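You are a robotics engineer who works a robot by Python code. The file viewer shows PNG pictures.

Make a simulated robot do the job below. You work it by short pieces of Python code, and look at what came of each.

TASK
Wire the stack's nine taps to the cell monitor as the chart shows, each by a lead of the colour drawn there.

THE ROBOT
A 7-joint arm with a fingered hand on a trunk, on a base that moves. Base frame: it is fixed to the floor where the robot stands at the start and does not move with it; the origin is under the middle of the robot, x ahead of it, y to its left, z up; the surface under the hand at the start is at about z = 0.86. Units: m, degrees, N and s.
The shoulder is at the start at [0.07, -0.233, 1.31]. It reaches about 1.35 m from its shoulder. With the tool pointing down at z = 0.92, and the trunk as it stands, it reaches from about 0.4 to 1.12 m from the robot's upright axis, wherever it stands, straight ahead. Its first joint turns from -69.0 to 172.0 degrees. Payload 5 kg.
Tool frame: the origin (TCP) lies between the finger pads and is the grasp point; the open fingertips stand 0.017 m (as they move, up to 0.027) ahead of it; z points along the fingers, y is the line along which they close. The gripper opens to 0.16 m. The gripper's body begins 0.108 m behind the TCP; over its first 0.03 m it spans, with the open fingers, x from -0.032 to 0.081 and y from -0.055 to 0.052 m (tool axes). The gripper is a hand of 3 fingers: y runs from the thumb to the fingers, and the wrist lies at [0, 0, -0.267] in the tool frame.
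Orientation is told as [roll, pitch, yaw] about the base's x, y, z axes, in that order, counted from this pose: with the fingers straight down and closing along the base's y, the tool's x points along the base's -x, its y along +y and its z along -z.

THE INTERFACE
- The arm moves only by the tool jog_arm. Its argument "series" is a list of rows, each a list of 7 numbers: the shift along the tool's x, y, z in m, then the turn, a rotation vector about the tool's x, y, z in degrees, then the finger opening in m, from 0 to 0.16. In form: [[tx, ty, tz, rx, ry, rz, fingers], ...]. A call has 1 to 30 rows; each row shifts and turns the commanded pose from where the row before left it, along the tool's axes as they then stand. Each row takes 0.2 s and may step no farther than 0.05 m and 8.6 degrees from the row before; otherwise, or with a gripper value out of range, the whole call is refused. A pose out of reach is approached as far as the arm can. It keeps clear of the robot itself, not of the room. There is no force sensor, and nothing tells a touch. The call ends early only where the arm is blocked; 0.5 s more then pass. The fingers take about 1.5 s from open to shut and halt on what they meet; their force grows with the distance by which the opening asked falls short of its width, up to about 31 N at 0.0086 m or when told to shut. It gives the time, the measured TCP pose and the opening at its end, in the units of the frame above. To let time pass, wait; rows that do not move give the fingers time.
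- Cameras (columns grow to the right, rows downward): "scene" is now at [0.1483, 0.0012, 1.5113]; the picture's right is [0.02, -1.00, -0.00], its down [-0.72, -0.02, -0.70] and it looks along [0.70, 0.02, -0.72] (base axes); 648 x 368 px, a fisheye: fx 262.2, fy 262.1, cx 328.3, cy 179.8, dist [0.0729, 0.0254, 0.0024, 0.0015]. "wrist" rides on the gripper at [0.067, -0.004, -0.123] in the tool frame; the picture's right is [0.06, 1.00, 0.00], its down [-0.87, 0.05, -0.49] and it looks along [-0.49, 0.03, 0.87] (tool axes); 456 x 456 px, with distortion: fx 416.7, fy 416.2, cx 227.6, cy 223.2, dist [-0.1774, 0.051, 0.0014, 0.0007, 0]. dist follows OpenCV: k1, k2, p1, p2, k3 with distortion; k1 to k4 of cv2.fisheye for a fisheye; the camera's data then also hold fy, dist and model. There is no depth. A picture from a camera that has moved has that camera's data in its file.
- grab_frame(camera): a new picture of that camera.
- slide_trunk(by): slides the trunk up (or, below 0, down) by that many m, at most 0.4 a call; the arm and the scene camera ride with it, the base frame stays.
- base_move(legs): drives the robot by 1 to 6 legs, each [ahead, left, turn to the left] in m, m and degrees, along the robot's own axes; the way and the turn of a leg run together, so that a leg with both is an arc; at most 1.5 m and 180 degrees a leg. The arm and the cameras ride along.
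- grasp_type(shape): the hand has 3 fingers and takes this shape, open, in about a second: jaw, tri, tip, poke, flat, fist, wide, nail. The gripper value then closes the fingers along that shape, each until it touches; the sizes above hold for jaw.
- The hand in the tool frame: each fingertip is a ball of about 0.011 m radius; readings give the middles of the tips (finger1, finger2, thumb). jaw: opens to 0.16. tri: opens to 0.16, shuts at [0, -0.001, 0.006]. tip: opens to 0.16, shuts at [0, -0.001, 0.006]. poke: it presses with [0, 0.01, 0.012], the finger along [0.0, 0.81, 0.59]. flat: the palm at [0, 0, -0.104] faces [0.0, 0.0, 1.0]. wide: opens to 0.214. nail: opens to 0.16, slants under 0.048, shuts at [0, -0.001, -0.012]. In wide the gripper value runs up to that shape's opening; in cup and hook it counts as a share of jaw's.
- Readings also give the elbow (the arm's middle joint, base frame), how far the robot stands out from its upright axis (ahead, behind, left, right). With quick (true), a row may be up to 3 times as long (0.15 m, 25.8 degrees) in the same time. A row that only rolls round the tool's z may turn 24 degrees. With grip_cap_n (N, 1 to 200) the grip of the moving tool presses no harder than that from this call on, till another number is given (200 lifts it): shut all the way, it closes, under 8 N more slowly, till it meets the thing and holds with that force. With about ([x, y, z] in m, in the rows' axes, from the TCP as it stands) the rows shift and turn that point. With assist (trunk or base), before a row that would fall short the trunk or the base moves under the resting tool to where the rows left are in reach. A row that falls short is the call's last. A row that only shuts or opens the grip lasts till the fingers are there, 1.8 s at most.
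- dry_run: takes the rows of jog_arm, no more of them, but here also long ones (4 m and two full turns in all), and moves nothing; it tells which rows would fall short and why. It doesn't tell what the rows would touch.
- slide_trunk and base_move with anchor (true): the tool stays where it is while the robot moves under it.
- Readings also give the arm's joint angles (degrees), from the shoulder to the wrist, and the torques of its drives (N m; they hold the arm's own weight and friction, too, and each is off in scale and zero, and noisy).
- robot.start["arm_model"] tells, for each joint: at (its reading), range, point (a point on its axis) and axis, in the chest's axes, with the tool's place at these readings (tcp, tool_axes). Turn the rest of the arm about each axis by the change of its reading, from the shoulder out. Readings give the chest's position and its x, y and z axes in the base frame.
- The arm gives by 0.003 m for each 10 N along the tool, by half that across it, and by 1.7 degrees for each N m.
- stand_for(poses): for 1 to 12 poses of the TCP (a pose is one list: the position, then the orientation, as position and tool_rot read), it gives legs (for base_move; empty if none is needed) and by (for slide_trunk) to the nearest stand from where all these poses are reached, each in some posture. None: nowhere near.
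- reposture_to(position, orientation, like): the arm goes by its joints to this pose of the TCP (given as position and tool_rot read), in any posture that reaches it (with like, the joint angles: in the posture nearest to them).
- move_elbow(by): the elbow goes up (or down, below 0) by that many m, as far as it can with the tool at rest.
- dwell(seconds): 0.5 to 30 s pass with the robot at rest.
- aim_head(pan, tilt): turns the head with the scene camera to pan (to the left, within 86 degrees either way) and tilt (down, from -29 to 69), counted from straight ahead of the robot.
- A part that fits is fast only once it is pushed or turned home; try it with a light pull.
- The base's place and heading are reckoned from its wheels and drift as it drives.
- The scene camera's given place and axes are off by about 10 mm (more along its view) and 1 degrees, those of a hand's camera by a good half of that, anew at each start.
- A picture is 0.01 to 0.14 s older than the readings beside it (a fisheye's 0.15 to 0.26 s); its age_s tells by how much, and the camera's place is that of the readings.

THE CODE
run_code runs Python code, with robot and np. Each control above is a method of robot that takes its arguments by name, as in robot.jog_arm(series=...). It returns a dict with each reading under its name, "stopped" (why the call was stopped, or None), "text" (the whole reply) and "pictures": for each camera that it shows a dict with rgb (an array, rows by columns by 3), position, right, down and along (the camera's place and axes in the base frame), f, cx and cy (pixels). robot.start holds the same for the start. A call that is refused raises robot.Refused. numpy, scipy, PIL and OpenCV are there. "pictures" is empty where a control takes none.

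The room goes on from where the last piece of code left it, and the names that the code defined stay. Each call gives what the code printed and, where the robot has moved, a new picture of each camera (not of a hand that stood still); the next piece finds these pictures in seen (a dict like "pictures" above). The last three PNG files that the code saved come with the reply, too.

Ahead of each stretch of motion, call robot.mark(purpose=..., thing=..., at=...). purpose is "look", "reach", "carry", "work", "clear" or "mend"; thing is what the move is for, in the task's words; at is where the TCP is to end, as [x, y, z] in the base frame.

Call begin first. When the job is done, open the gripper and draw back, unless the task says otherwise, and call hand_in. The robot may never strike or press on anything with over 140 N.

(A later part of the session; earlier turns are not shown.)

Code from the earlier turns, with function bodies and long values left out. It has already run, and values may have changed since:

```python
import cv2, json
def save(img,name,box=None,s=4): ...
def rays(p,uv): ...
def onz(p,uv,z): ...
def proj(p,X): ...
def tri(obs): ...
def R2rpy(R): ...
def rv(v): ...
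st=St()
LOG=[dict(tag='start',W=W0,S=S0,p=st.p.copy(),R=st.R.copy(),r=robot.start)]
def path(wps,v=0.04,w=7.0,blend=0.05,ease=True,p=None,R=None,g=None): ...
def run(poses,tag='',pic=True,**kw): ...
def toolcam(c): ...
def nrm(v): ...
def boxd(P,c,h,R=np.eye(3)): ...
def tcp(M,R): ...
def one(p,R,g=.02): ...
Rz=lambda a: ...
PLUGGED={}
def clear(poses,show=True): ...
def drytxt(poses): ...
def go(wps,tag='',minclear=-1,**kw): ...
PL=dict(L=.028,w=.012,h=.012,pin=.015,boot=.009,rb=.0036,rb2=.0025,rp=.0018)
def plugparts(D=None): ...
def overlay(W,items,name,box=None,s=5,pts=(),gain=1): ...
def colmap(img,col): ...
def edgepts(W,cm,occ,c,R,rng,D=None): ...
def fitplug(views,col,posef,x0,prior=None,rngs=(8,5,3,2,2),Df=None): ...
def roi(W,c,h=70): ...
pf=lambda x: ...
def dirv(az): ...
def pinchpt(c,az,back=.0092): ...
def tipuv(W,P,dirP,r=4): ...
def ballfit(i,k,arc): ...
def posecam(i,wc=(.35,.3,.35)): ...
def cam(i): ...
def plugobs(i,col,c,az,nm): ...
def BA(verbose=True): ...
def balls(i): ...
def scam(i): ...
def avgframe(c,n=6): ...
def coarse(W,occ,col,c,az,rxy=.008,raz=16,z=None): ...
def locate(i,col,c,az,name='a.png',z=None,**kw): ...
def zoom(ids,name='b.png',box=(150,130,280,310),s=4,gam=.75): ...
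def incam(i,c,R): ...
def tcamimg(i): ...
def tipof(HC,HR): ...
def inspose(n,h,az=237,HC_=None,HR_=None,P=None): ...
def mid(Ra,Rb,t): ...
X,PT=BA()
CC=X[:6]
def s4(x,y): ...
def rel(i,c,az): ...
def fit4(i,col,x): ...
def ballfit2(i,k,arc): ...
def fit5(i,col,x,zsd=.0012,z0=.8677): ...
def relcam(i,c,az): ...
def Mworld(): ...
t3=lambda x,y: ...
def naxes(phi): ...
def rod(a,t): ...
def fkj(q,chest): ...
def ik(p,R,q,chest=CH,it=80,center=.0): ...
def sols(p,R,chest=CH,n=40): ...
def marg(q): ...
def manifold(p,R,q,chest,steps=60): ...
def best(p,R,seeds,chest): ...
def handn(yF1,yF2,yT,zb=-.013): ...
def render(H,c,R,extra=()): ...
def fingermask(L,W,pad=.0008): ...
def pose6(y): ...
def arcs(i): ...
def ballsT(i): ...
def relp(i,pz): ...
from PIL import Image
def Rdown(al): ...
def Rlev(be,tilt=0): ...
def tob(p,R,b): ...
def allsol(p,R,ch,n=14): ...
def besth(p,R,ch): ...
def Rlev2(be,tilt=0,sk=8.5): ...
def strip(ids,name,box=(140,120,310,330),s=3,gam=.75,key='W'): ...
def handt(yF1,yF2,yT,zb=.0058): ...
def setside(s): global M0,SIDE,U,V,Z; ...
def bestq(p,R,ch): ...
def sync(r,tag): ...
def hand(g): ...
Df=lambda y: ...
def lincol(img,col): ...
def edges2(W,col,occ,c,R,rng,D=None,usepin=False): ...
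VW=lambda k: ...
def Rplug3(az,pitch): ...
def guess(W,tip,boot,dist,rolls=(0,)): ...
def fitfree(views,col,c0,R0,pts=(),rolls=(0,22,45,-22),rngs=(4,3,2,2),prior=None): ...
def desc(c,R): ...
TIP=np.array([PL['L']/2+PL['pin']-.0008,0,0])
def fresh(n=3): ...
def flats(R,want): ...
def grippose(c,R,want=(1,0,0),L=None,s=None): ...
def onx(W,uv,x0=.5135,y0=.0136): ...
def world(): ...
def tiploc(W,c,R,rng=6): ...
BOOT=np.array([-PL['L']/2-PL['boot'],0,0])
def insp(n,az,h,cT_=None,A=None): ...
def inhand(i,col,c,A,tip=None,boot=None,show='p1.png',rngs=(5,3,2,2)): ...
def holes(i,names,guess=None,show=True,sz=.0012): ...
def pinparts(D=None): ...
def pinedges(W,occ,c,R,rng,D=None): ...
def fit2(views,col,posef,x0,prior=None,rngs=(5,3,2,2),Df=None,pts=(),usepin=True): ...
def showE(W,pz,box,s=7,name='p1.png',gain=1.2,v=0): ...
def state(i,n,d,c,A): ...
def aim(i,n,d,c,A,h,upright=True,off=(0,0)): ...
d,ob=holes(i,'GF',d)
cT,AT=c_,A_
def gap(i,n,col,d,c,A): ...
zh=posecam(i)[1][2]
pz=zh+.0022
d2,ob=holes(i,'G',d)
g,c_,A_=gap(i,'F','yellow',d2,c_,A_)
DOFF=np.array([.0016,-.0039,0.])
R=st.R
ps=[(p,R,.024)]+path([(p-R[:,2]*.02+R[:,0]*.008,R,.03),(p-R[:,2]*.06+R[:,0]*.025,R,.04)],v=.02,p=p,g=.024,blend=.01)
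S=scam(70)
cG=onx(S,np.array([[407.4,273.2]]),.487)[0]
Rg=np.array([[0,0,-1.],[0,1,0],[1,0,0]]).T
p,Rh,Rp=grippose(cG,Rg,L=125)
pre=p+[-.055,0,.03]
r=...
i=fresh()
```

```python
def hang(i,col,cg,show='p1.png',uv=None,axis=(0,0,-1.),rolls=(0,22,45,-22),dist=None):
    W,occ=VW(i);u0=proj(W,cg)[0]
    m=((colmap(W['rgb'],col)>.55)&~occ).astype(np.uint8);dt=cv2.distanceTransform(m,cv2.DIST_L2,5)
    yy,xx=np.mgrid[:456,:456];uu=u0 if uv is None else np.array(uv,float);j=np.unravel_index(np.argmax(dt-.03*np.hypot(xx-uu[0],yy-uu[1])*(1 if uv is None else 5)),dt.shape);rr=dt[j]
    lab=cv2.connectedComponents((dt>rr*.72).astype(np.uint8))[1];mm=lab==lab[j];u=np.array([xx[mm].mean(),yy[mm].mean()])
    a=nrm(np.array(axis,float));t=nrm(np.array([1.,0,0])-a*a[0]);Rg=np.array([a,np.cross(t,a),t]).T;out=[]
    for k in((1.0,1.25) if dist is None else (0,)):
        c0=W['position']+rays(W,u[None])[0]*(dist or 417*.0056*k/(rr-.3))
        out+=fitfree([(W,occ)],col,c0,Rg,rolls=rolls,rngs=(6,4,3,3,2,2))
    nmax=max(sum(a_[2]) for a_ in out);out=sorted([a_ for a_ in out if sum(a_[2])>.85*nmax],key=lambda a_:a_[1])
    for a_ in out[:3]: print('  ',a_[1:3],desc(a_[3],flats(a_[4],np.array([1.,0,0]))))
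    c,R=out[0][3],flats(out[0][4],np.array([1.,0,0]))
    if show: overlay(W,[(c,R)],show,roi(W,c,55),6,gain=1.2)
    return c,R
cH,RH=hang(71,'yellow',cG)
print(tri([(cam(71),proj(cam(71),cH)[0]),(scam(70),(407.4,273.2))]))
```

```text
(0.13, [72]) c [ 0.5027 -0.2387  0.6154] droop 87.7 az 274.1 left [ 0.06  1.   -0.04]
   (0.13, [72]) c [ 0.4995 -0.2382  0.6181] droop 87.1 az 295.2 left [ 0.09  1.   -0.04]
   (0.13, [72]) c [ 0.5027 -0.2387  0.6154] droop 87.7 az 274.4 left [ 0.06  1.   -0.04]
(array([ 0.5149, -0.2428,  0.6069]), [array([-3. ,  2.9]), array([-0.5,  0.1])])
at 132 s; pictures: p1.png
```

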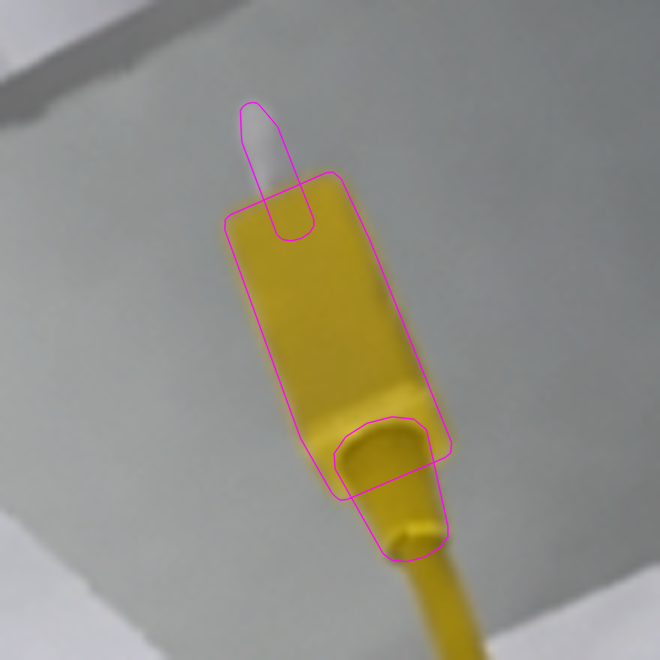

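```python
LG=125;SG=.007
def toflats(c,R,tag,col,L=None,want=(1,0,0)):
    p,Rh,Rp=grippose(c,R,want,L=L)
    back=max((p-st.p)@Rp[:,2],0)
    wp=[(p-Rp[:,2]*.03,Rh,.038)] if back>.04 else []
    ps=path(wp+[(p-Rp[:,2]*.008,Rh,.038),(p,Rh,.027)],v=.016,w=6,blend=.006)
    b=clear(ps);assert b.get('table',[1])[0]>.002;t=drytxt(ps);assert 'every row' in t,t
    run(ps,tag);i=fresh()
    o=fitfree([VW(i)],col,c,Rp,rolls=(0,),rngs=(10,8,5,3,3,2,2))[0]
    if o[1]>.25 or sum(o[2])<80: c1,R1=hang(i,col,c,None)
    else: c1,R1=o[3],flats(o[4],np.array(want,float));print(o[1:3],desc(c1,R1))
    B=relp(i,(c1,R1));print(np.round(B,1)[[0,2]].tolist());overlay(cam(i),[(c1,R1)],'p1.png',(130,90,300,270),4)
    return c1,R1,B
cH=cH+nrm(cH-cam(71)['position'])*.005
c1,R1,B=toflats(cH,RH,'G3at','yellow')
```

```text
rows 8 clear: {}
t 135.3 pos [0.5085, -0.2432, 0.6277] rot [17.4, -31.0, -33.8] open 0.0271 stop None q [53.7, 51.8, -119.2, 98.8, 6.6, -46.3, 41.4]
  idx 72 err mm [-0.4439 -0.2455  0.0969] deg [-0.1212  0.1547  0.3481]
(0.18, [120]) c [ 0.5034 -0.2377  0.6141] droop 87.2 az 217.3 left [ 0.03  1.   -0.03]
[[-7.8, 22.0, 6.9], [-2.4, -28.7, -1.7]]
at 135 s; pictures: scene, wrist, p1.png
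```

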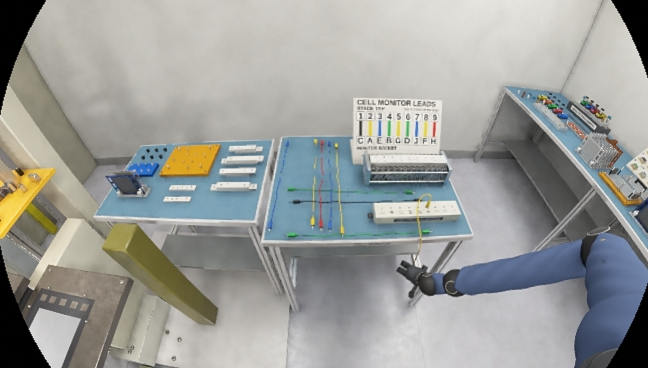

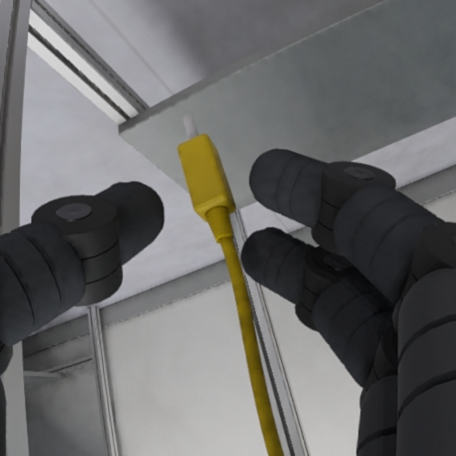

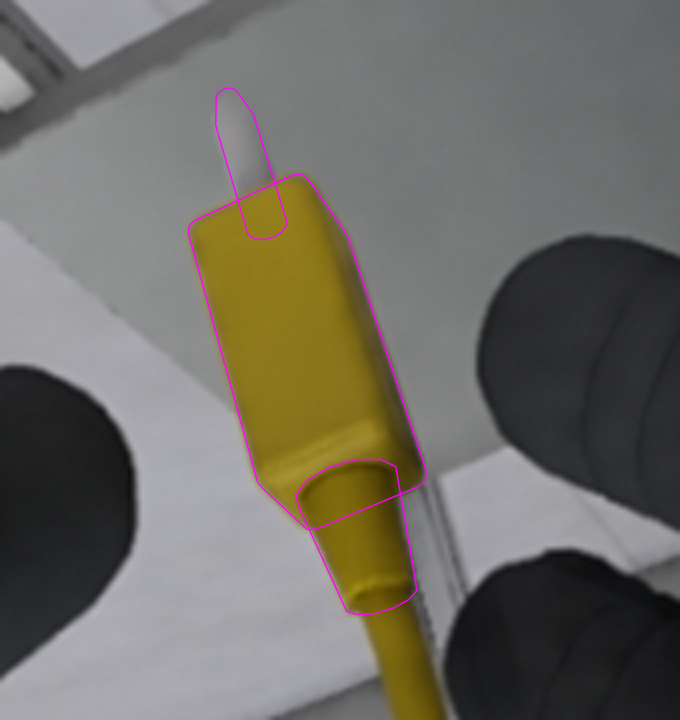

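```python
def closeon(B,Rp,c,tag,col,tgt=(-7.0,-.7,0.)):
    global cT,AT
    dm=np.array(tgt)-(B[0]+B[2])/2;p=st.p+Rp@dm*1e-3;print('shift',np.round(dm,1))
    r=run([(p,st.R,st.g),(p,st.R,0.),(p,st.R,0.)],tag,grip_cap_n=200);print(r['fingertips'])
    i=fresh();best=None
    for dx in(0,.002,-.002):
        c_,A_=inhand(i,col,cT0+[0,dx,0],AT0,show=None,rngs=(10,7,5,3,3,2,2));sc=len(st.E[0])
        if best is None or sc>best[0]+3: best=(sc,c_,A_,st.E)
        if sc>=60: break
    _,cT,AT,st.E=best;showE(tcamimg(i),(cT,AT),(140,100,270,260),5)
cT0=np.array([.0109,-.0003,.0119]);a0=nrm([.41,-.43,.80]);l0=np.array([.583,.804,.112]);l0=nrm(l0-a0*(l0@a0));AT0=np.array([a0,l0,np.cross(a0,l0)]).T
closeon(B,R1,c1,'G3close','yellow')
```

```text
shift [-1.9  2.6 -2.6]
t 136.9 pos [0.5065, -0.2411, 0.6309] rot [17.4, -31.0, -33.8] open 0.0032 stop None q [53.6, 51.9, -119.2, 99.2, 6.7, -46.8, 41.3]
  idx 73 err mm [-0.0241 -0.9115  1.3889] deg [-0.1212  0.1547  0.3481]
[[0.0147, 0.0158, 0.0057], [-0.0152, 0.001, 0.0025], [-0.0004, -0.009, 0.0025]]
in hand (0.07, [49]) [11.7  0.5  8. ] axis [ 0.385 -0.433  0.815] tip [ 22.6 -11.7  31.1] balls [[-7.3, 13.7, 2.5], [-5.0, -15.4, 2.0]]
in hand (0.09, [48]) [12.2  0.4  7.4] axis [ 0.327 -0.413  0.85 ] tip [ 21.5 -11.3  31.5] balls [[-7.0, 13.5, 3.8], [-4.4, -15.6, 3.1]]
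in hand (0.07, [49]) [11.7  0.5  7.9] axis [ 0.384 -0.432  0.816] tip [ 22.5 -11.7  31.1] balls [[-7.3, 13.7, 2.6], [-5.0, -15.4, 2.1]]
at 137 s; pictures: scene, wrist, p1.png
```

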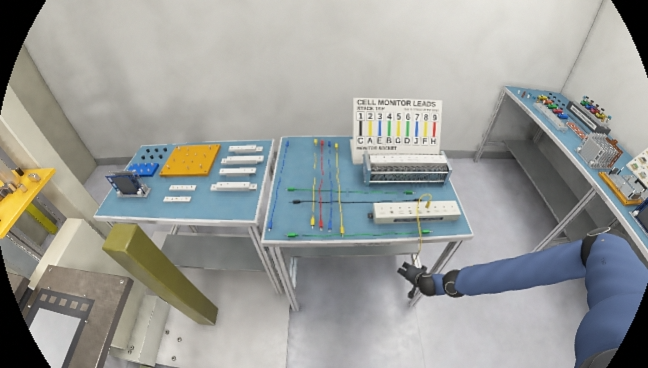

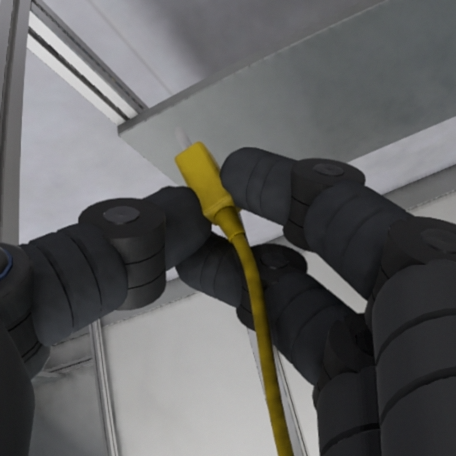

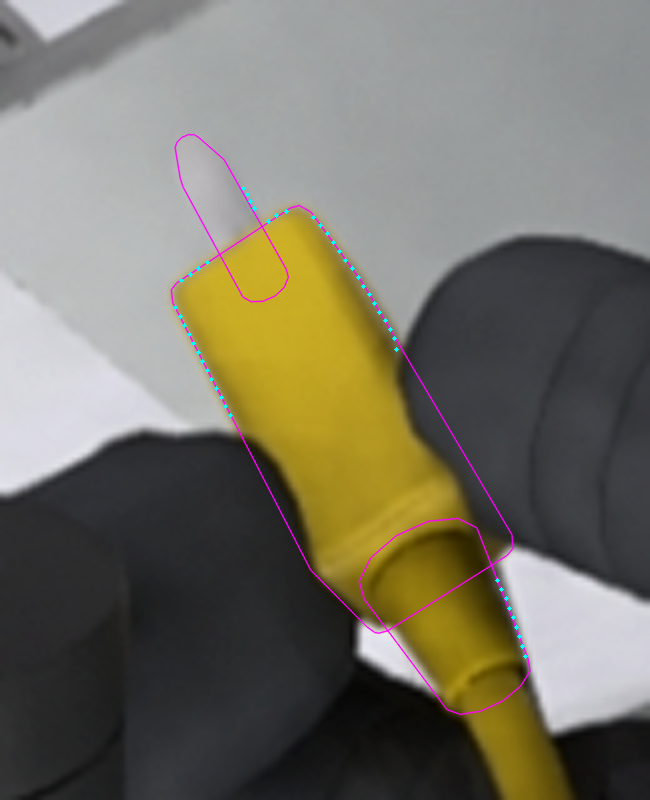

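```python
cT=cT+nrm(cT-toolcam(CC)['position'])*.002
def totap(n,az,h=.02):
    pI,RI=insp(n,az,h);p0=st.p
    return [(p0+[-.035,0,.03],None,None),((p0[0]-.05,p0[1],.92),mid(st.R,RI,.15),None),((.52,(p0[1]*2+pI[1])/3,1.13),mid(st.R,RI,.45),None),((.70,(p0[1]+2*pI[1])/3,1.19),mid(st.R,RI,.85),None),(pI+[-.01,0,.06],RI,None),(pI,RI,None)]
for az in(300,280,260,245,90,110):
    ps=path(totap('8',az),v=.035,w=6,blend=.04);print(az,len(ps),drytxt(ps)[:330]);clear(ps)
```

```text
300 29 every row is in reach
rows 29 clear: {'strip': (np.float64(36.3), 28, 3), 'table': (np.float64(29.6), 5, 2)}
280 29 every row is in reach
rows 29 clear: {'strip': (np.float64(36.3), 28, 3), 'table': (np.float64(29.0), 5, 2)}
260 30 would fall short: row 19, 20, 21, 22 (row 19: joint 5, 7 at its end (1 is at the shoulder); short by 0.008 m and 2.0 degrees; another posture of the arm reaches the last pose; with assist the robot looks for a place from which the rows are in reach)
rows 30 clear: {'strip': (np.float64(36.3), 29, 3), 'table': (np.float64(28.6), 5, 2)}
245 31 would fall short: row 9, 10, 11, 12, 13, 14, 15, 16 (row 9: joint 5, 7 at its end (1 is at the shoulder); short by 0.041 m and 10.0 degrees; another posture of the arm reaches the last pose; with assist the robot looks for a place from which the rows are in reach)
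rows 31 clear: {'strip': (np.float64(36.3), 30, 3), 'table': (np.float64(28.2), 5, 2)}
90 30 would fall short: row 28, 29 (row 28: joint 3 at its end (1 is at the shoulder); short by 0.008 m and 0.0 degrees; another posture of the arm reaches the last pose; with assist the robot looks for a place from which the rows are in reach)
rows 30 clear: {'strip': (np.float64(36.4), 29, 3), 'table': (np.float64(33.6), 5, 2)}
110 31 would fall short: row 14, 15, 16 (row 14: joint 3 at its end (1 is at the shoulder); short by 0.029 m and 3.0 degrees; the last pose is in reach with the trunk moved by -0.1 m; with assist the robot looks for a place from which the rows are in reach)
rows 31 clear: {'strip': (np.float64(36.4), 30, 3), 'table': (np.float64(33.7), 5, 2)}
at 137 s; pictures: scene, wrist
```

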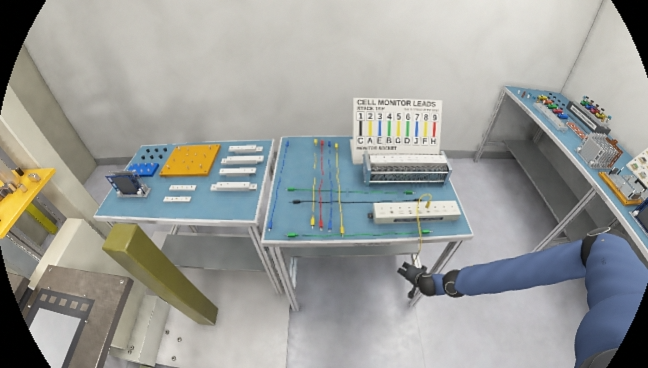

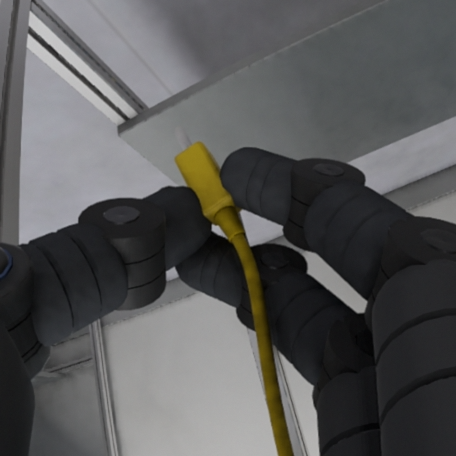

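```python
robot.mark(purpose="carry",thing="the yellow lead's other plug to tap 8",at=list(insp('8',295,.02)[0]))
r=go(totap('8',295,.016),'C3tap',v=.035,w=6,blend=.04)
i=fresh();overlay(cam(i),[],'p1.png',None,2,pts=[PT[n] for n in '123456789']);save(LOG[i]['S']['rgb'],'p2.png',(330,90,490,250),5)
```

```text
rows 29 clear: {'strip': (np.float64(32.3), 28, 3), 'table': (np.float64(29.4), 5, 2)}
t 143.4 pos [0.8615, -0.333, 1.0286] rot [27.8, -22.6, -102.2] open 0.0036 stop None q [97.1, 34.1, -121.4, 78.0, -66.1, -24.2, 141.6]
  idx 74 err mm [0.735 0.472 0.205] deg [0.0549 0.124  0.2119]
at 145 s; pictures: scene, wrist, p1.png, p2.png
```

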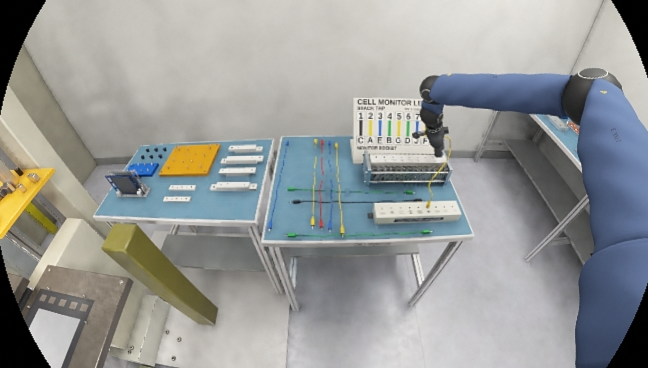

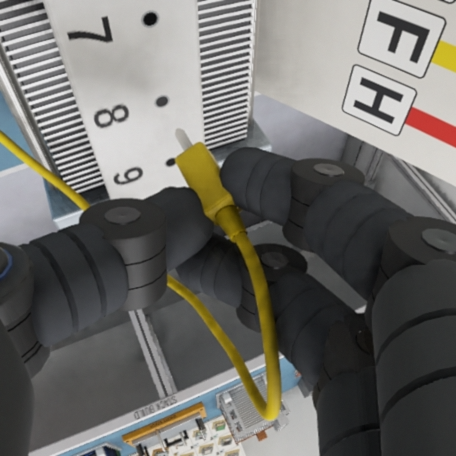

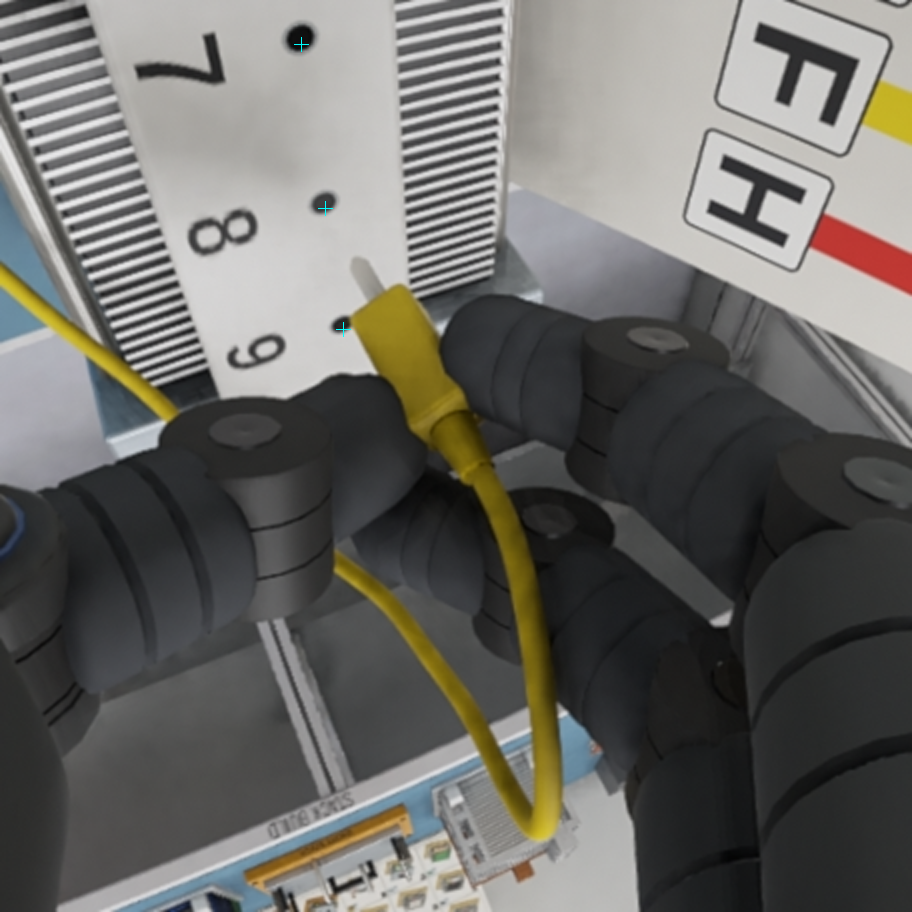

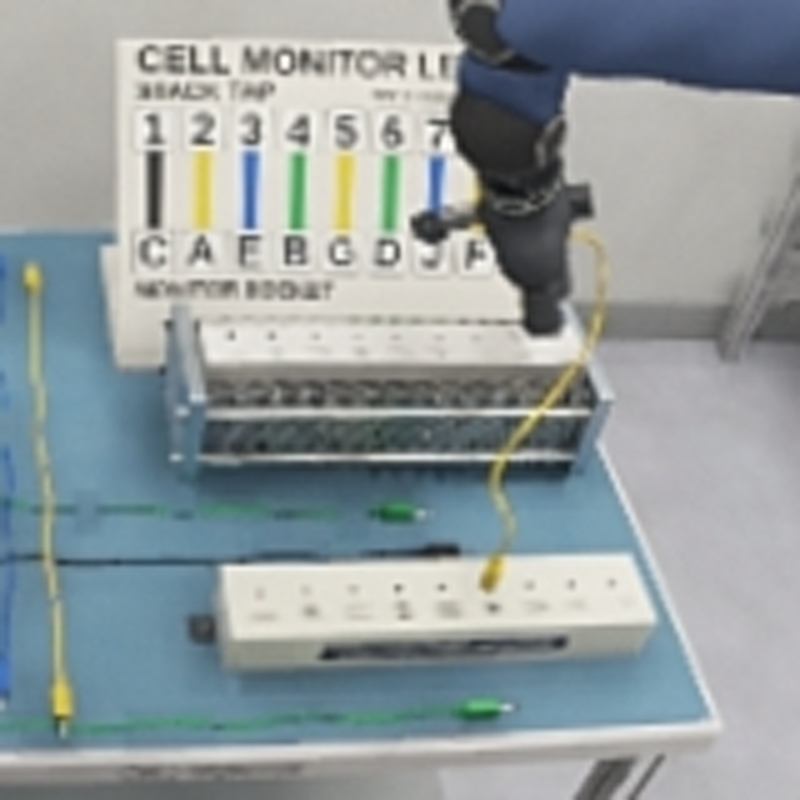

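```python
BIAS={'yellow':.002}
def measure(i,n,col,names,d0=None,show=True):
    global cT,AT
    d,ob=holes(i,names,d0,show=show);c_,A_=inhand(i,col,cT,AT,show=None,rngs=(5,4,3,3,2,2))
    cT,AT=c_+nrm(c_-toolcam(CC)['position'])*BIAS.get(col,.002),A_;st.d=d;return d
def viewpin(i,n,name='p1.png',prev=True):
    ims=[]
    for k in ([i-1,i] if prev else [i]):
        ims.append(overlay(tcamimg(k),[],None,(140,85,240,185),6))
    Image.fromarray(np.concatenate(ims,1)).save(name)
def hover(n,col,names,names2=None,h=.004):
    i=len(LOG)-1;d=measure(i,n,col,names);p,R=aim(i,n,d,cT,AT,h)
    robot.mark(purpose="work",thing="the %s plug into %s %s"%(col,'tap' if n.isdigit() else 'socket',n),at=list(p-[0,0,h+.016]))
    go([(p+[0,0,.003],R,None),(p,R,None)],n+'hov',v=.008,w=3,blend=0)
    i=fresh();d=measure(i,n,col,names2 or names,d);state(i,n,d,cT,AT);viewpin(i,n)
hover('8','yellow','78')
```

```text
7 [149.6  18.6] area 152 contrast 172
   8 [161.4 101. ] area 99 contrast 139
  offset mm [ 0.09  0.65 -0.97] res [[-0.0, -0.1], [0.0, 0.1]]
in hand (0.2, [73]) [ 8.9  0.8 13.7] axis [ 0.571 -0.504  0.649] tip [ 25.1 -13.5  32.1] balls [[-9.4, 14.5, -4.7], [-7.7, -13.2, -5.9]]
tip-hole mm [-0.4  1.5 14.2] tilt deg [-5.4 13.9]
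rows 7 clear: {'stack': (np.float64(31.5), 6, 3), 'strip': (np.float64(21.5), 6, 3)}
t 147.7 pos [0.8584, -0.325, 1.0194] rot [37.9, -34.6, -107.1] open 0.0036 stop None q [95.0, 28.1, -125.5, 78.5, -72.7, -37.4, 150.7]
  idx 75 err mm [ 1.3456 -0.634   1.3615] deg [0.0992 0.0106 0.174 ]
   7 [166.5  40. ] area 144 contrast 159
   8 [167.5 110. ] area 85 contrast 142
  offset mm [ 0.75  0.04 -0.82] res [[-0.0, -0.1], [0.1, 0.1]]
in hand (0.2, [72]) [11.   0.7 10. ] axis [ 0.365 -0.433  0.824] tip [ 21.3 -11.6  33.4] balls [[-8.7, 13.5, 1.3], [-6.2, -14.1, 0.3]]
tip-hole mm [ 0.9 -3.7  7.3] tilt deg [  5.3 -14.8]
at 149 s; pictures: scene, wrist, p1.png
```

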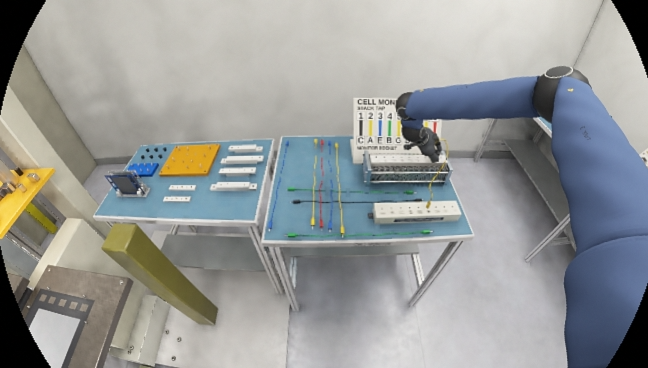

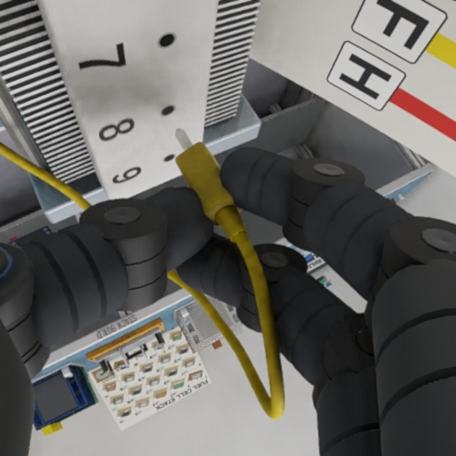

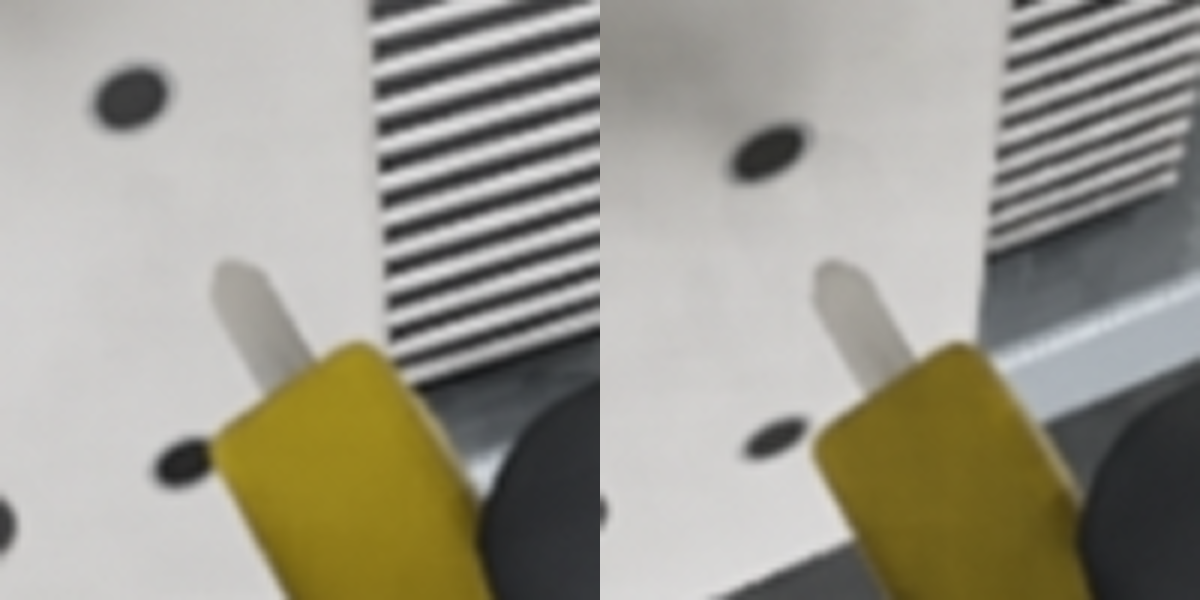

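```python
def inhand(i,col,c,A,show=None,rngs=(5,3,2,2),sa=3.,tip=None,boot=None):
    T=tcamimg(i);occ=fingermask(LOG[i],None,.001);B=np.array(LOG[i]['r']['fingertips']);m=(B[0]+B[2])/2
    pts=[(0,P,u,sg) for P,u,sg in((TIP,tip,.3),(BOOT,boot,.5)) if u is not None]
    pfn=lambda x:(c+x[:3]*1e-3,A@rv(x[3:6]))
    def prior(x):
        cc,AA=pfn(x);q=(m-cc)@AA*1e3
        return np.tile(np.r_[(q[0]+6)/2.,(q[2]-.8)/1.5,x[3]/8,x[4]/sa,x[5]/8]/1.5,3)
    x,n,e=fit2([(T,occ)],col,pfn,np.zeros(6),prior=prior,rngs=rngs,pts=pts);cc,AA=pfn(x)
    print('in hand',e,n,np.round(cc*1e3,1),'axis',np.round(AA[:,0],3),'turn',np.round(x[3:],1),'tip',np.round((cc+AA@TIP)*1e3,1),'balls',np.round((B-cc)@AA*1e3,1)[[0,2]].tolist())
    if show: showE(T,(cc,AA),(140,100,270,260),5,show)
    return cc,AA
a0=nrm([.391,-.421,.818]);l0=nrm(l0-a0*(l0@a0));AT0=np.array([a0,l0,np.cross(a0,l0)]).T;cT0=np.array([.0112,.0005,.0091])
for k in(61,62,63,64,73,74,75): inhand(k,'yellow',cT0,AT0,rngs=(5,4,3,3,2,2))
def measure(i,n,col,names,d0=None,show=True):
    global cT,AT,cF
    d,ob=holes(i,names,d0,show=show);c_,A_=inhand(i,col,cF,AT,rngs=(5,4,3,3,2,2))
    assert np.degrees(np.arccos(min(1,A_[:,0]@AT[:,0])))<6,'plug turned in hand?'
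    cF=c_;cT,AT=c_+nrm(c_-toolcam(CC)['position'])*BIAS.get(col,.002),A_;st.d=d;return d
cF,AT=cT0,AT0
hover('8','yellow','78')
```

```text
in hand 0.21 [67] [11.2 -0.2 11. ] axis [ 0.428 -0.429  0.796] turn [0.6 2.4 0.7] tip [ 23.3 -12.4  33.6] balls [[-7.7, 12.8, 1.2], [-6.8, -14.5, -0.7]]
in hand 0.1 [70] [11.   0.4 10.3] axis [ 0.391 -0.425  0.816] turn [ 2.5  0.1 -0.2] tip [ 22.1 -11.7  33.4] balls [[-6.9, 12.5, 1.1], [-5.7, -14.9, 0.1]]
in hand 0.14 [67] [11.3  0.6  9.1] axis [ 0.383 -0.426  0.82 ] turn [ 2.9 -0.3 -0.5] tip [ 22.1 -11.5  32.4] balls [[-6.7, 13.1, 1.0], [-4.6, -15.1, 1.0]]
in hand 0.15 [69] [11.2  0.5  9.2] axis [ 0.391 -0.422  0.818] turn [ 3.6  0.  -0. ] tip [ 22.3 -11.4  32.4] balls [[-6.6, 13.3, 0.7], [-4.8, -14.9, 1.0]]
in hand 0.09 [48] [11.4  0.6  8.4] axis [ 0.398 -0.437  0.806] turn [ 2.5  1.1 -0.6] tip [ 22.7 -11.8  31.3] balls [[-7.5, 13.8, 2.0], [-5.3, -15.4, 1.5]]
in hand 0.16 [73] [11.3  0.7  9.2] axis [ 0.364 -0.432  0.825] turn [ 1.9 -1.1 -1.3] tip [ 21.6 -11.6  32.6] balls [[-8.2, 13.5, 1.9], [-5.6, -14.2, 1.0]]
in hand 0.2 [72] [11.   0.7  9.9] axis [ 0.364 -0.433  0.825] turn [ 1.4 -1.  -1.4] tip [ 21.4 -11.6  33.2] balls [[-8.6, 13.5, 1.5], [-6.1, -14.2, 0.4]]
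   7 [166.5  40. ] area 144 contrast 159
   8 [167.5 110. ] area 85 contrast 142
  offset mm [ 0.75  0.04 -0.82] res [[-0.0, -0.1], [0.1, 0.1]]
in hand 0.2 [72] [11.   0.7  9.9] axis [ 0.364 -0.433  0.825] turn [ 1.4 -1.  -1.4] tip [ 21.4 -11.6  33.2] balls [[-8.6, 13.5, 1.5], [-6.1, -14.2, 0.4]]
tip-hole mm [ 0.9 -3.6  7.4] tilt deg [  5.3 -14.8]
rows 7 clear: {'stack': (np.float64(29.7), 6, 3), 'strip': (np.float64(19.7), 6, 3)}
t 151.5 pos [0.8628, -0.3323, 1.0177] rot [27.8, -21.6, -102.3] open 0.0036 stop None q [95.8, 34.5, -120.5, 77.7, -65.2, -24.7, 141.3]
  idx 76 err mm [ 2.7624 -0.713   1.8745] deg [ 0.096  -0.0364  0.1639]
   7 [161.8  42.9] area 153 contrast 174
   8 [173.1 125.6] area 108 contrast 136
  offset mm [ 0.46 -0.16 -0.02] res [[0.1, -0.0], [-0.1, 0.0]]
in hand 0.2 [73] [11.4  0.8  8.5] axis [ 0.382 -0.433  0.817] turn [1.9 1.  0.5] tip [ 22.2 -11.5  31.7] balls [[-7.5, 13.6, 1.8], [-5.2, -14.1, 1.7]]
tip-hole mm [0.4 1.7 4.2] tilt deg [-0.   0.9]
at 153 s; pictures: scene, wrist, p1.png
```

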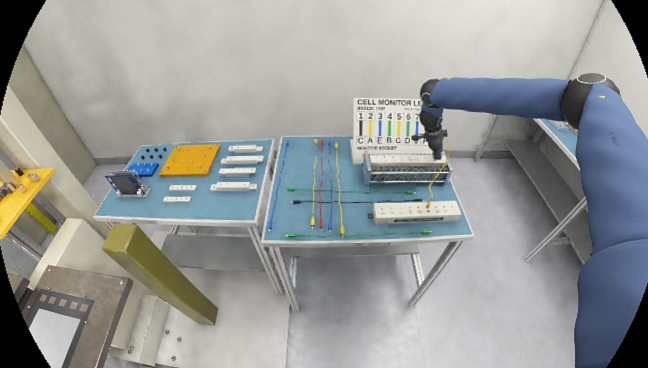

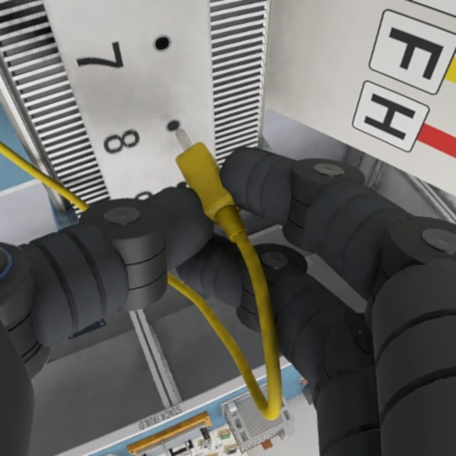

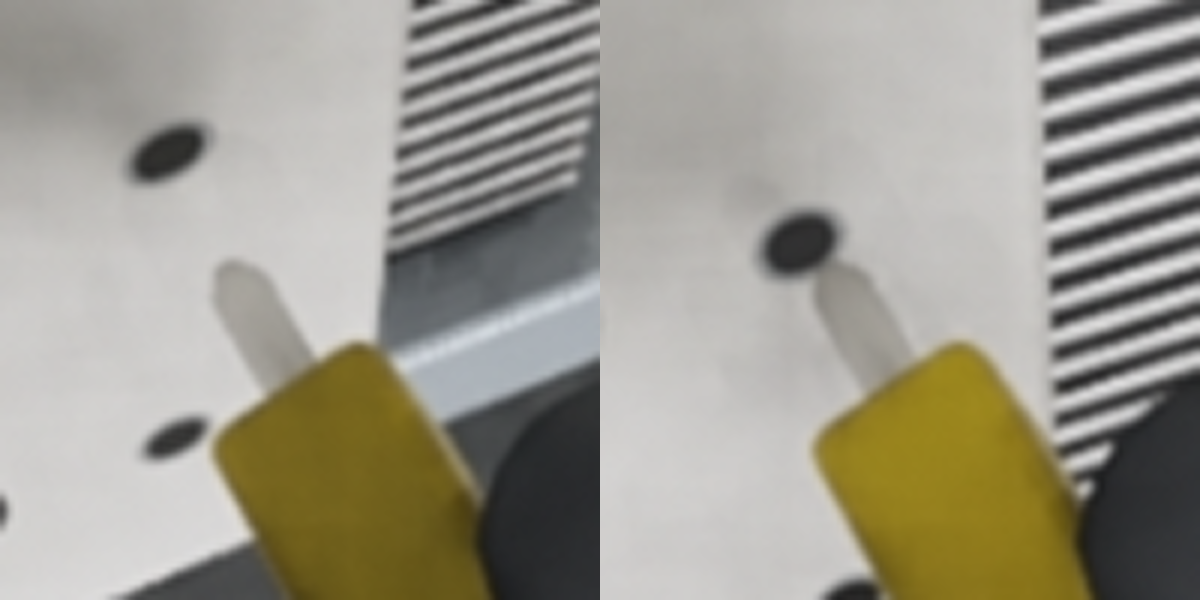

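```python
def enter(n,col,names,extra=0.,h=-.002,off=(0,0)):
    global cT
    i=len(LOG)-1;cT=cT+nrm(cT-toolcam(CC)['position'])*extra
    p,R=aim(i,n,st.d,cT,AT,h,upright=False,off=off);z=st.p[2];print('move',np.round((p-st.p)*1e3,1))
    r=run([(np.r_[p[:2],z-(z-p[2])*u],R,0) for u in(.15,.5,1)],n+'in')
    i=fresh();d,ob=holes(i,names,st.d,sz=.0003 if len(names)==1 else .0012);c_,A_=inhand(i,col,cF,AT);print(r['fingertips'],r['joint torques']);viewpin(i,n);st.cA=(c_,A_);st.d2=d
enter('8','yellow','7',extra=.0008)
```

```text
tip-hole mm [0.6 1.1 3.7] tilt deg [-0.   0.9]
move [-0.6 -1.1 -5.7]
t 156.3 pos [0.8601, -0.3317, 1.011] rot [27.8, -21.6, -102.3] open 0.0036 stop None q [95.5, 34.6, -120.5, 77.8, -65.0, -25.1, 141.3]
  idx 77 err mm [0.6592 0.9697 0.8437] deg [ 0.096  -0.0364  0.1639]
   7 [170.7  46.7] area 161 contrast 170
  offset mm [ 0.28  0.92 -0.  ] res [[-0.0, 0.0]]
in hand 0.14 [74] [11.2  0.8  8.6] axis [ 0.393 -0.437  0.809] turn [-0.4  0.8  0.1] tip [ 22.4 -11.6  31.6] balls [[-7.6, 13.6, 1.6], [-5.2, -14.1, 1.4]]
[[0.0147, 0.0158, 0.0057], [-0.0152, 0.001, 0.0025], [0.0003, -0.0078, 0.0028]] [58.98, 1.76, 10.41, -3.09, 1.02, -1.5, 0.13]
at 158 s; pictures: scene, wrist, p1.png
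```

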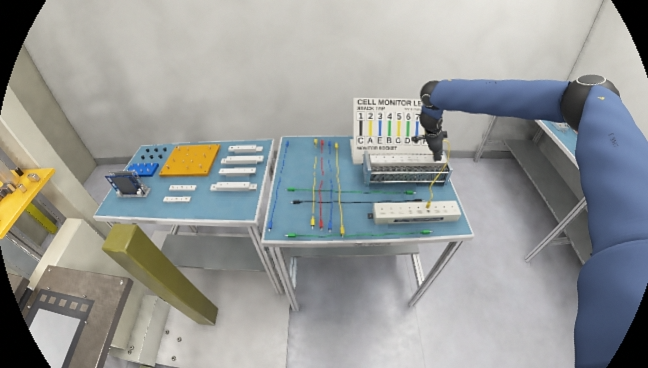

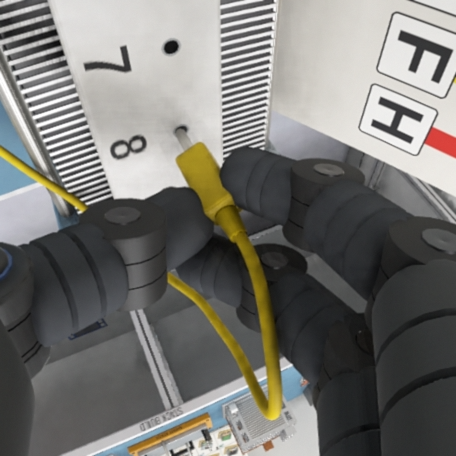

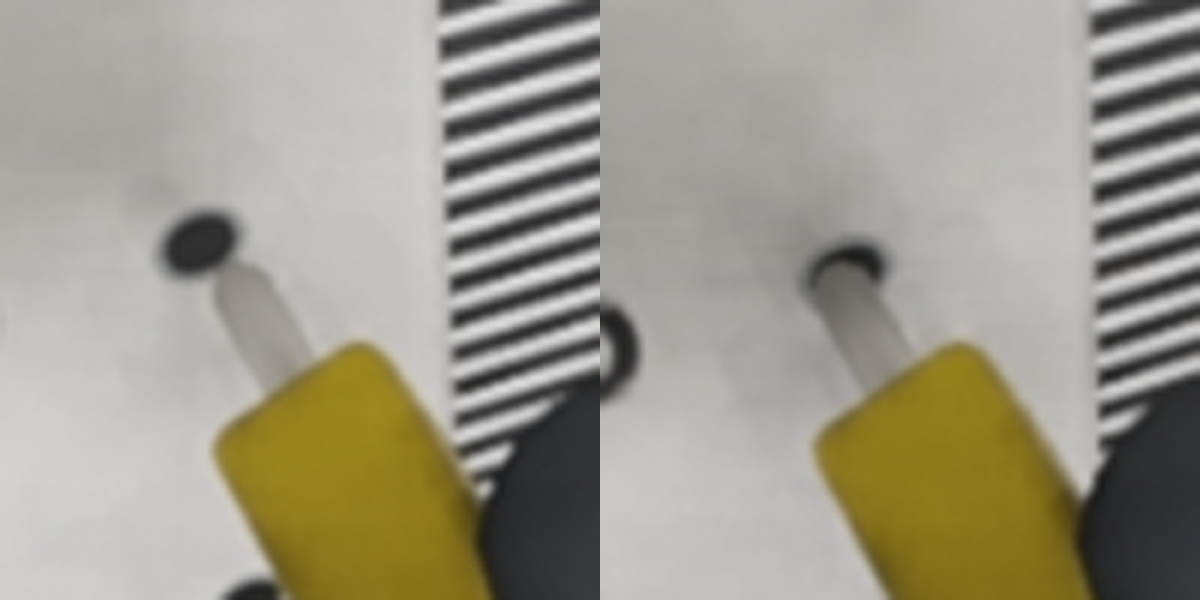

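```python
def push(n,col,names,zs,side=0.):
    W=cam(len(LOG)-1);rt=W['right']*[1,1,0];p=st.p+nrm(rt)*side
    r=run([(p-[0,0,z],st.R,0) for z in zs],n+'push')
    i=fresh();d,ob=holes(i,names,st.d,show=False,sz=.0003);print(r['fingertips'],r['joint torques'])
    g,c_,A_=gap(i,n,col,d,*st.cA);st.cA=(c_,A_);strip([i-1,i],'p1.png',box=(130,85,280,260),s=4,gam=1);return g
push('8','yellow','7',(.003,.007,.011),side=.0004)
```

```text
t 161.1 pos [0.8603, -0.3333, 1.0022] rot [28.0, -21.6, -102.3] open 0.0039 stop None q [94.7, 34.5, -120.4, 77.3, -64.3, -25.5, 141.1]
  idx 78 err mm [ 0.4595 -0.647   3.0437] deg [ 0.0562 -0.218   0.2377]
[[0.0147, 0.0158, 0.0057], [-0.0152, 0.001, 0.0025], [0.0003, -0.0078, 0.0028]] [53.1, 1.09, 8.85, -4.82, 0.88, -0.34, 0.21]
gap mm 7.9 tilt [  4.1 -10.2] 0.13 [37] c [13.   1.   5.9] balls [[-5.1, 12.9, 5.4], [-2.4, -14.7, 5.0]]
at 161 s; pictures: scene, wrist, p1.png
```

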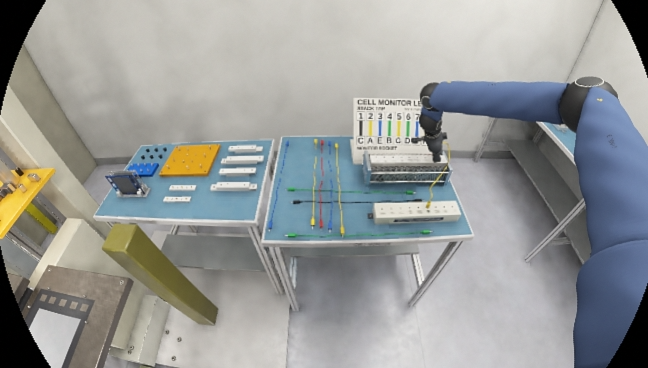

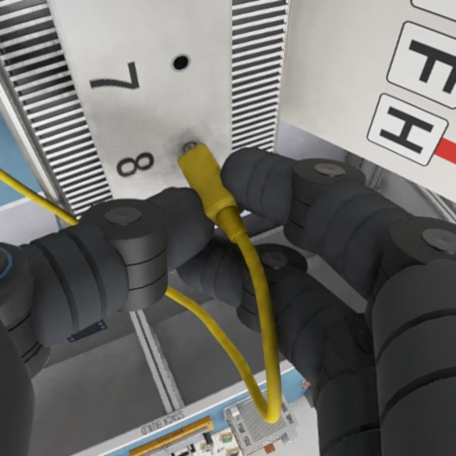

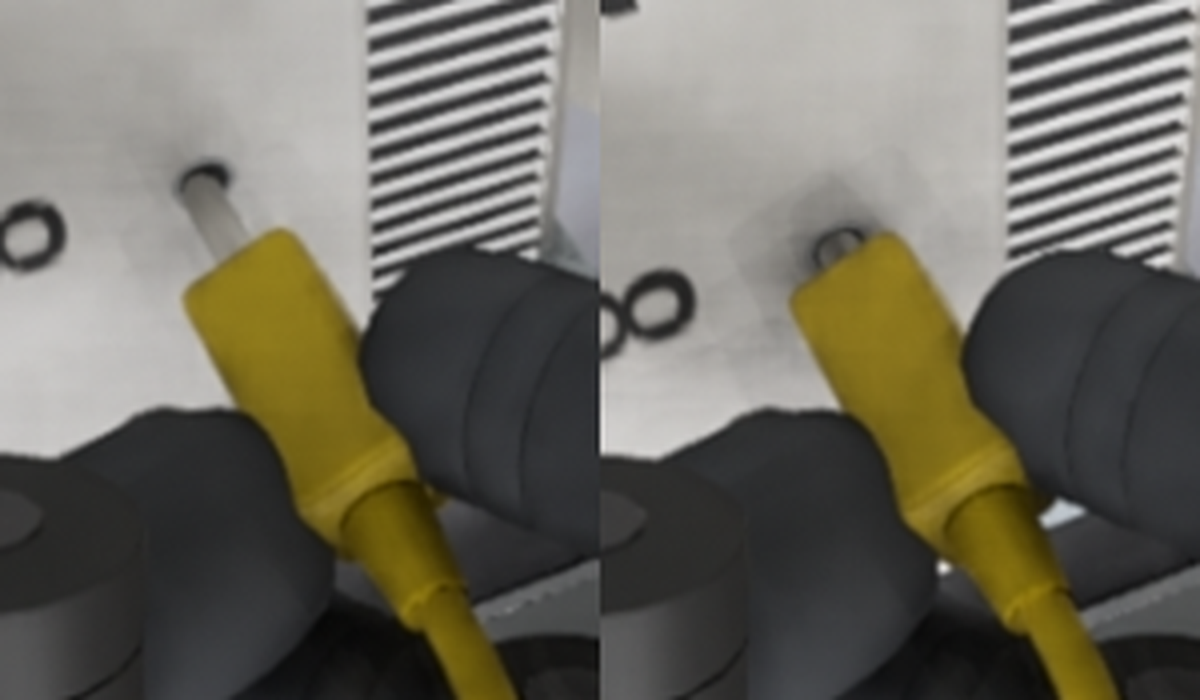

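```python
def gap(i,n,col,d,c,A):
    W,occ=cam(i),fingermask(LOG[i],None,.001);_,p,R=posecam(i);h=PT[n]+d;Aw=R@A;g0=(p+R@c-h)[2]-PL['L']/2
    t=nrm(Aw[:,2]*[1,1,0]);a=np.array([0,0,-1.]);Q=np.array([a,np.cross(t,a),t]).T
    def pfn(x):
        AA=Q@rv(x[3:6]);return h+np.r_[x[1:3],0]*1e-3-AA[:,0]*(PL['L']/2+x[0]*1e-3),AA
    best=None
    for gg in(g0*1e3,g0*1e3-2,g0*1e3+2,0):
        x,nn,e=fit2([(W,occ)],col,pfn,[gg,0,0,0,0,0],prior=lambda x:np.tile(np.r_[x[1:3]/.35,x[3]/10,x[4:]/2.]/1.5,3),rngs=(6,4,3,2,2),usepin=False)
        front=sum(1 for q in st.E[0] if q[0]==0 and plugparts()[0][q[1]][0]>0 and plugparts()[0][q[2]][0]>0)
        if best is None or front>best[0]: best=(front,x,nn,e)
        if front>=7: break
    front,x,nn,e=best;cc,AA=pfn(x)
    print('gap mm %.1f'%x[0],'tilt',np.round(x[4:],1),'lat',np.round(x[1:3],1),e,nn,front);return x[0]*1e-3,R.T@(cc-p),R.T@AA
for k,n,nm in((66,'F','G'),(67,'F','G'),(68,'F','G'),(69,'F','G'),(78,'8','7')):
    d,_=holes(k,nm,None,show=False,sz=.0003);g,c_,A_=gap(k,n,'yellow',d,cT0+[0,.002,0],AT0)
st.cA=(c_,A_)
def home(n,col,names,g):
    lag=posecam(len(LOG)-1)[1][2]-st.p[2];dz=g+max(.0085-lag,0)+.0012
    g=push(n,col,names,(dz*.4,dz*.8,dz));return g
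def tug(n,col,names):
    i=len(LOG)-1;zh=LOG[i]['p'][2];p=st.p.copy();pz=zh+.0015
    r=run([(np.r_[p[:2],z],st.R,0) for z in((p[2]+pz)/2,pz-.001,pz)],n+'pull')
    i=fresh();d,ob=holes(i,names,st.d,show=False,sz=.0003);print(r['joint torques']);g,c_,A_=gap(i,n,col,d,*st.cA)
    strip([i-1,i],'p1.png',box=(130,85,280,260),s=4,gam=1);return g
g=home('8','yellow','7',g)
if g<.001: tug('8','yellow','7')
```

```text
gap mm 5.6 tilt [-0.4  1.4] lat [ 0.1 -0.7] 0.17 [39] 15
gap mm 0.8 tilt [-0.1  1. ] lat [ 0.4 -0.3] 0.18 [41] 15
gap mm 0.5 tilt [0.4 1.1] lat [ 0.4 -0.4] 0.16 [40] 15
gap mm 1.0 tilt [-0.2  1.4] lat [ 0.2 -0.4] 0.16 [35] 14
gap mm 5.7 tilt [-0.6  0.8] lat [0.1 0.1] 0.11 [39] 15
t 162.0 pos [0.86, -0.3326, 0.9941] rot [28.3, -21.4, -102.5] open 0.0044 stop None q [94.7, 34.1, -121.6, 77.0, -63.2, -25.1, 141.4]
  idx 79 err mm [0.1595 0.053  8.3047] deg [ 0.1907 -0.5339  0.1475]
[[0.015, 0.0162, 0.0059], [-0.0152, 0.001, 0.0025], [0.0006, -0.0068, 0.0015]] [41.89, -1.15, 3.45, -0.68, 1.71, 1.52, 0.25]
gap mm -0.3 tilt [0.9 0.3] lat [0.2 0.4] 0.12 [37] 15
t 162.7 pos [0.8612, -0.333, 0.9954] rot [27.7, -21.6, -102.1] open 0.0044 stop None q [95.0, 34.2, -121.3, 77.2, -63.8, -24.9, 141.3]
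  idx 80 err mm [ 1.3595 -0.347  -0.2   ] deg [0.1158 0.0546 0.327 ]
[61.58, 1.21, 9.63, -5.34, 1.33, -1.62, 0.32]
gap mm -0.0 tilt [0.7 0.2] lat [0.1 0.3] 0.12 [40] 15
at 163 s; pictures: scene, wrist, p1.png
```

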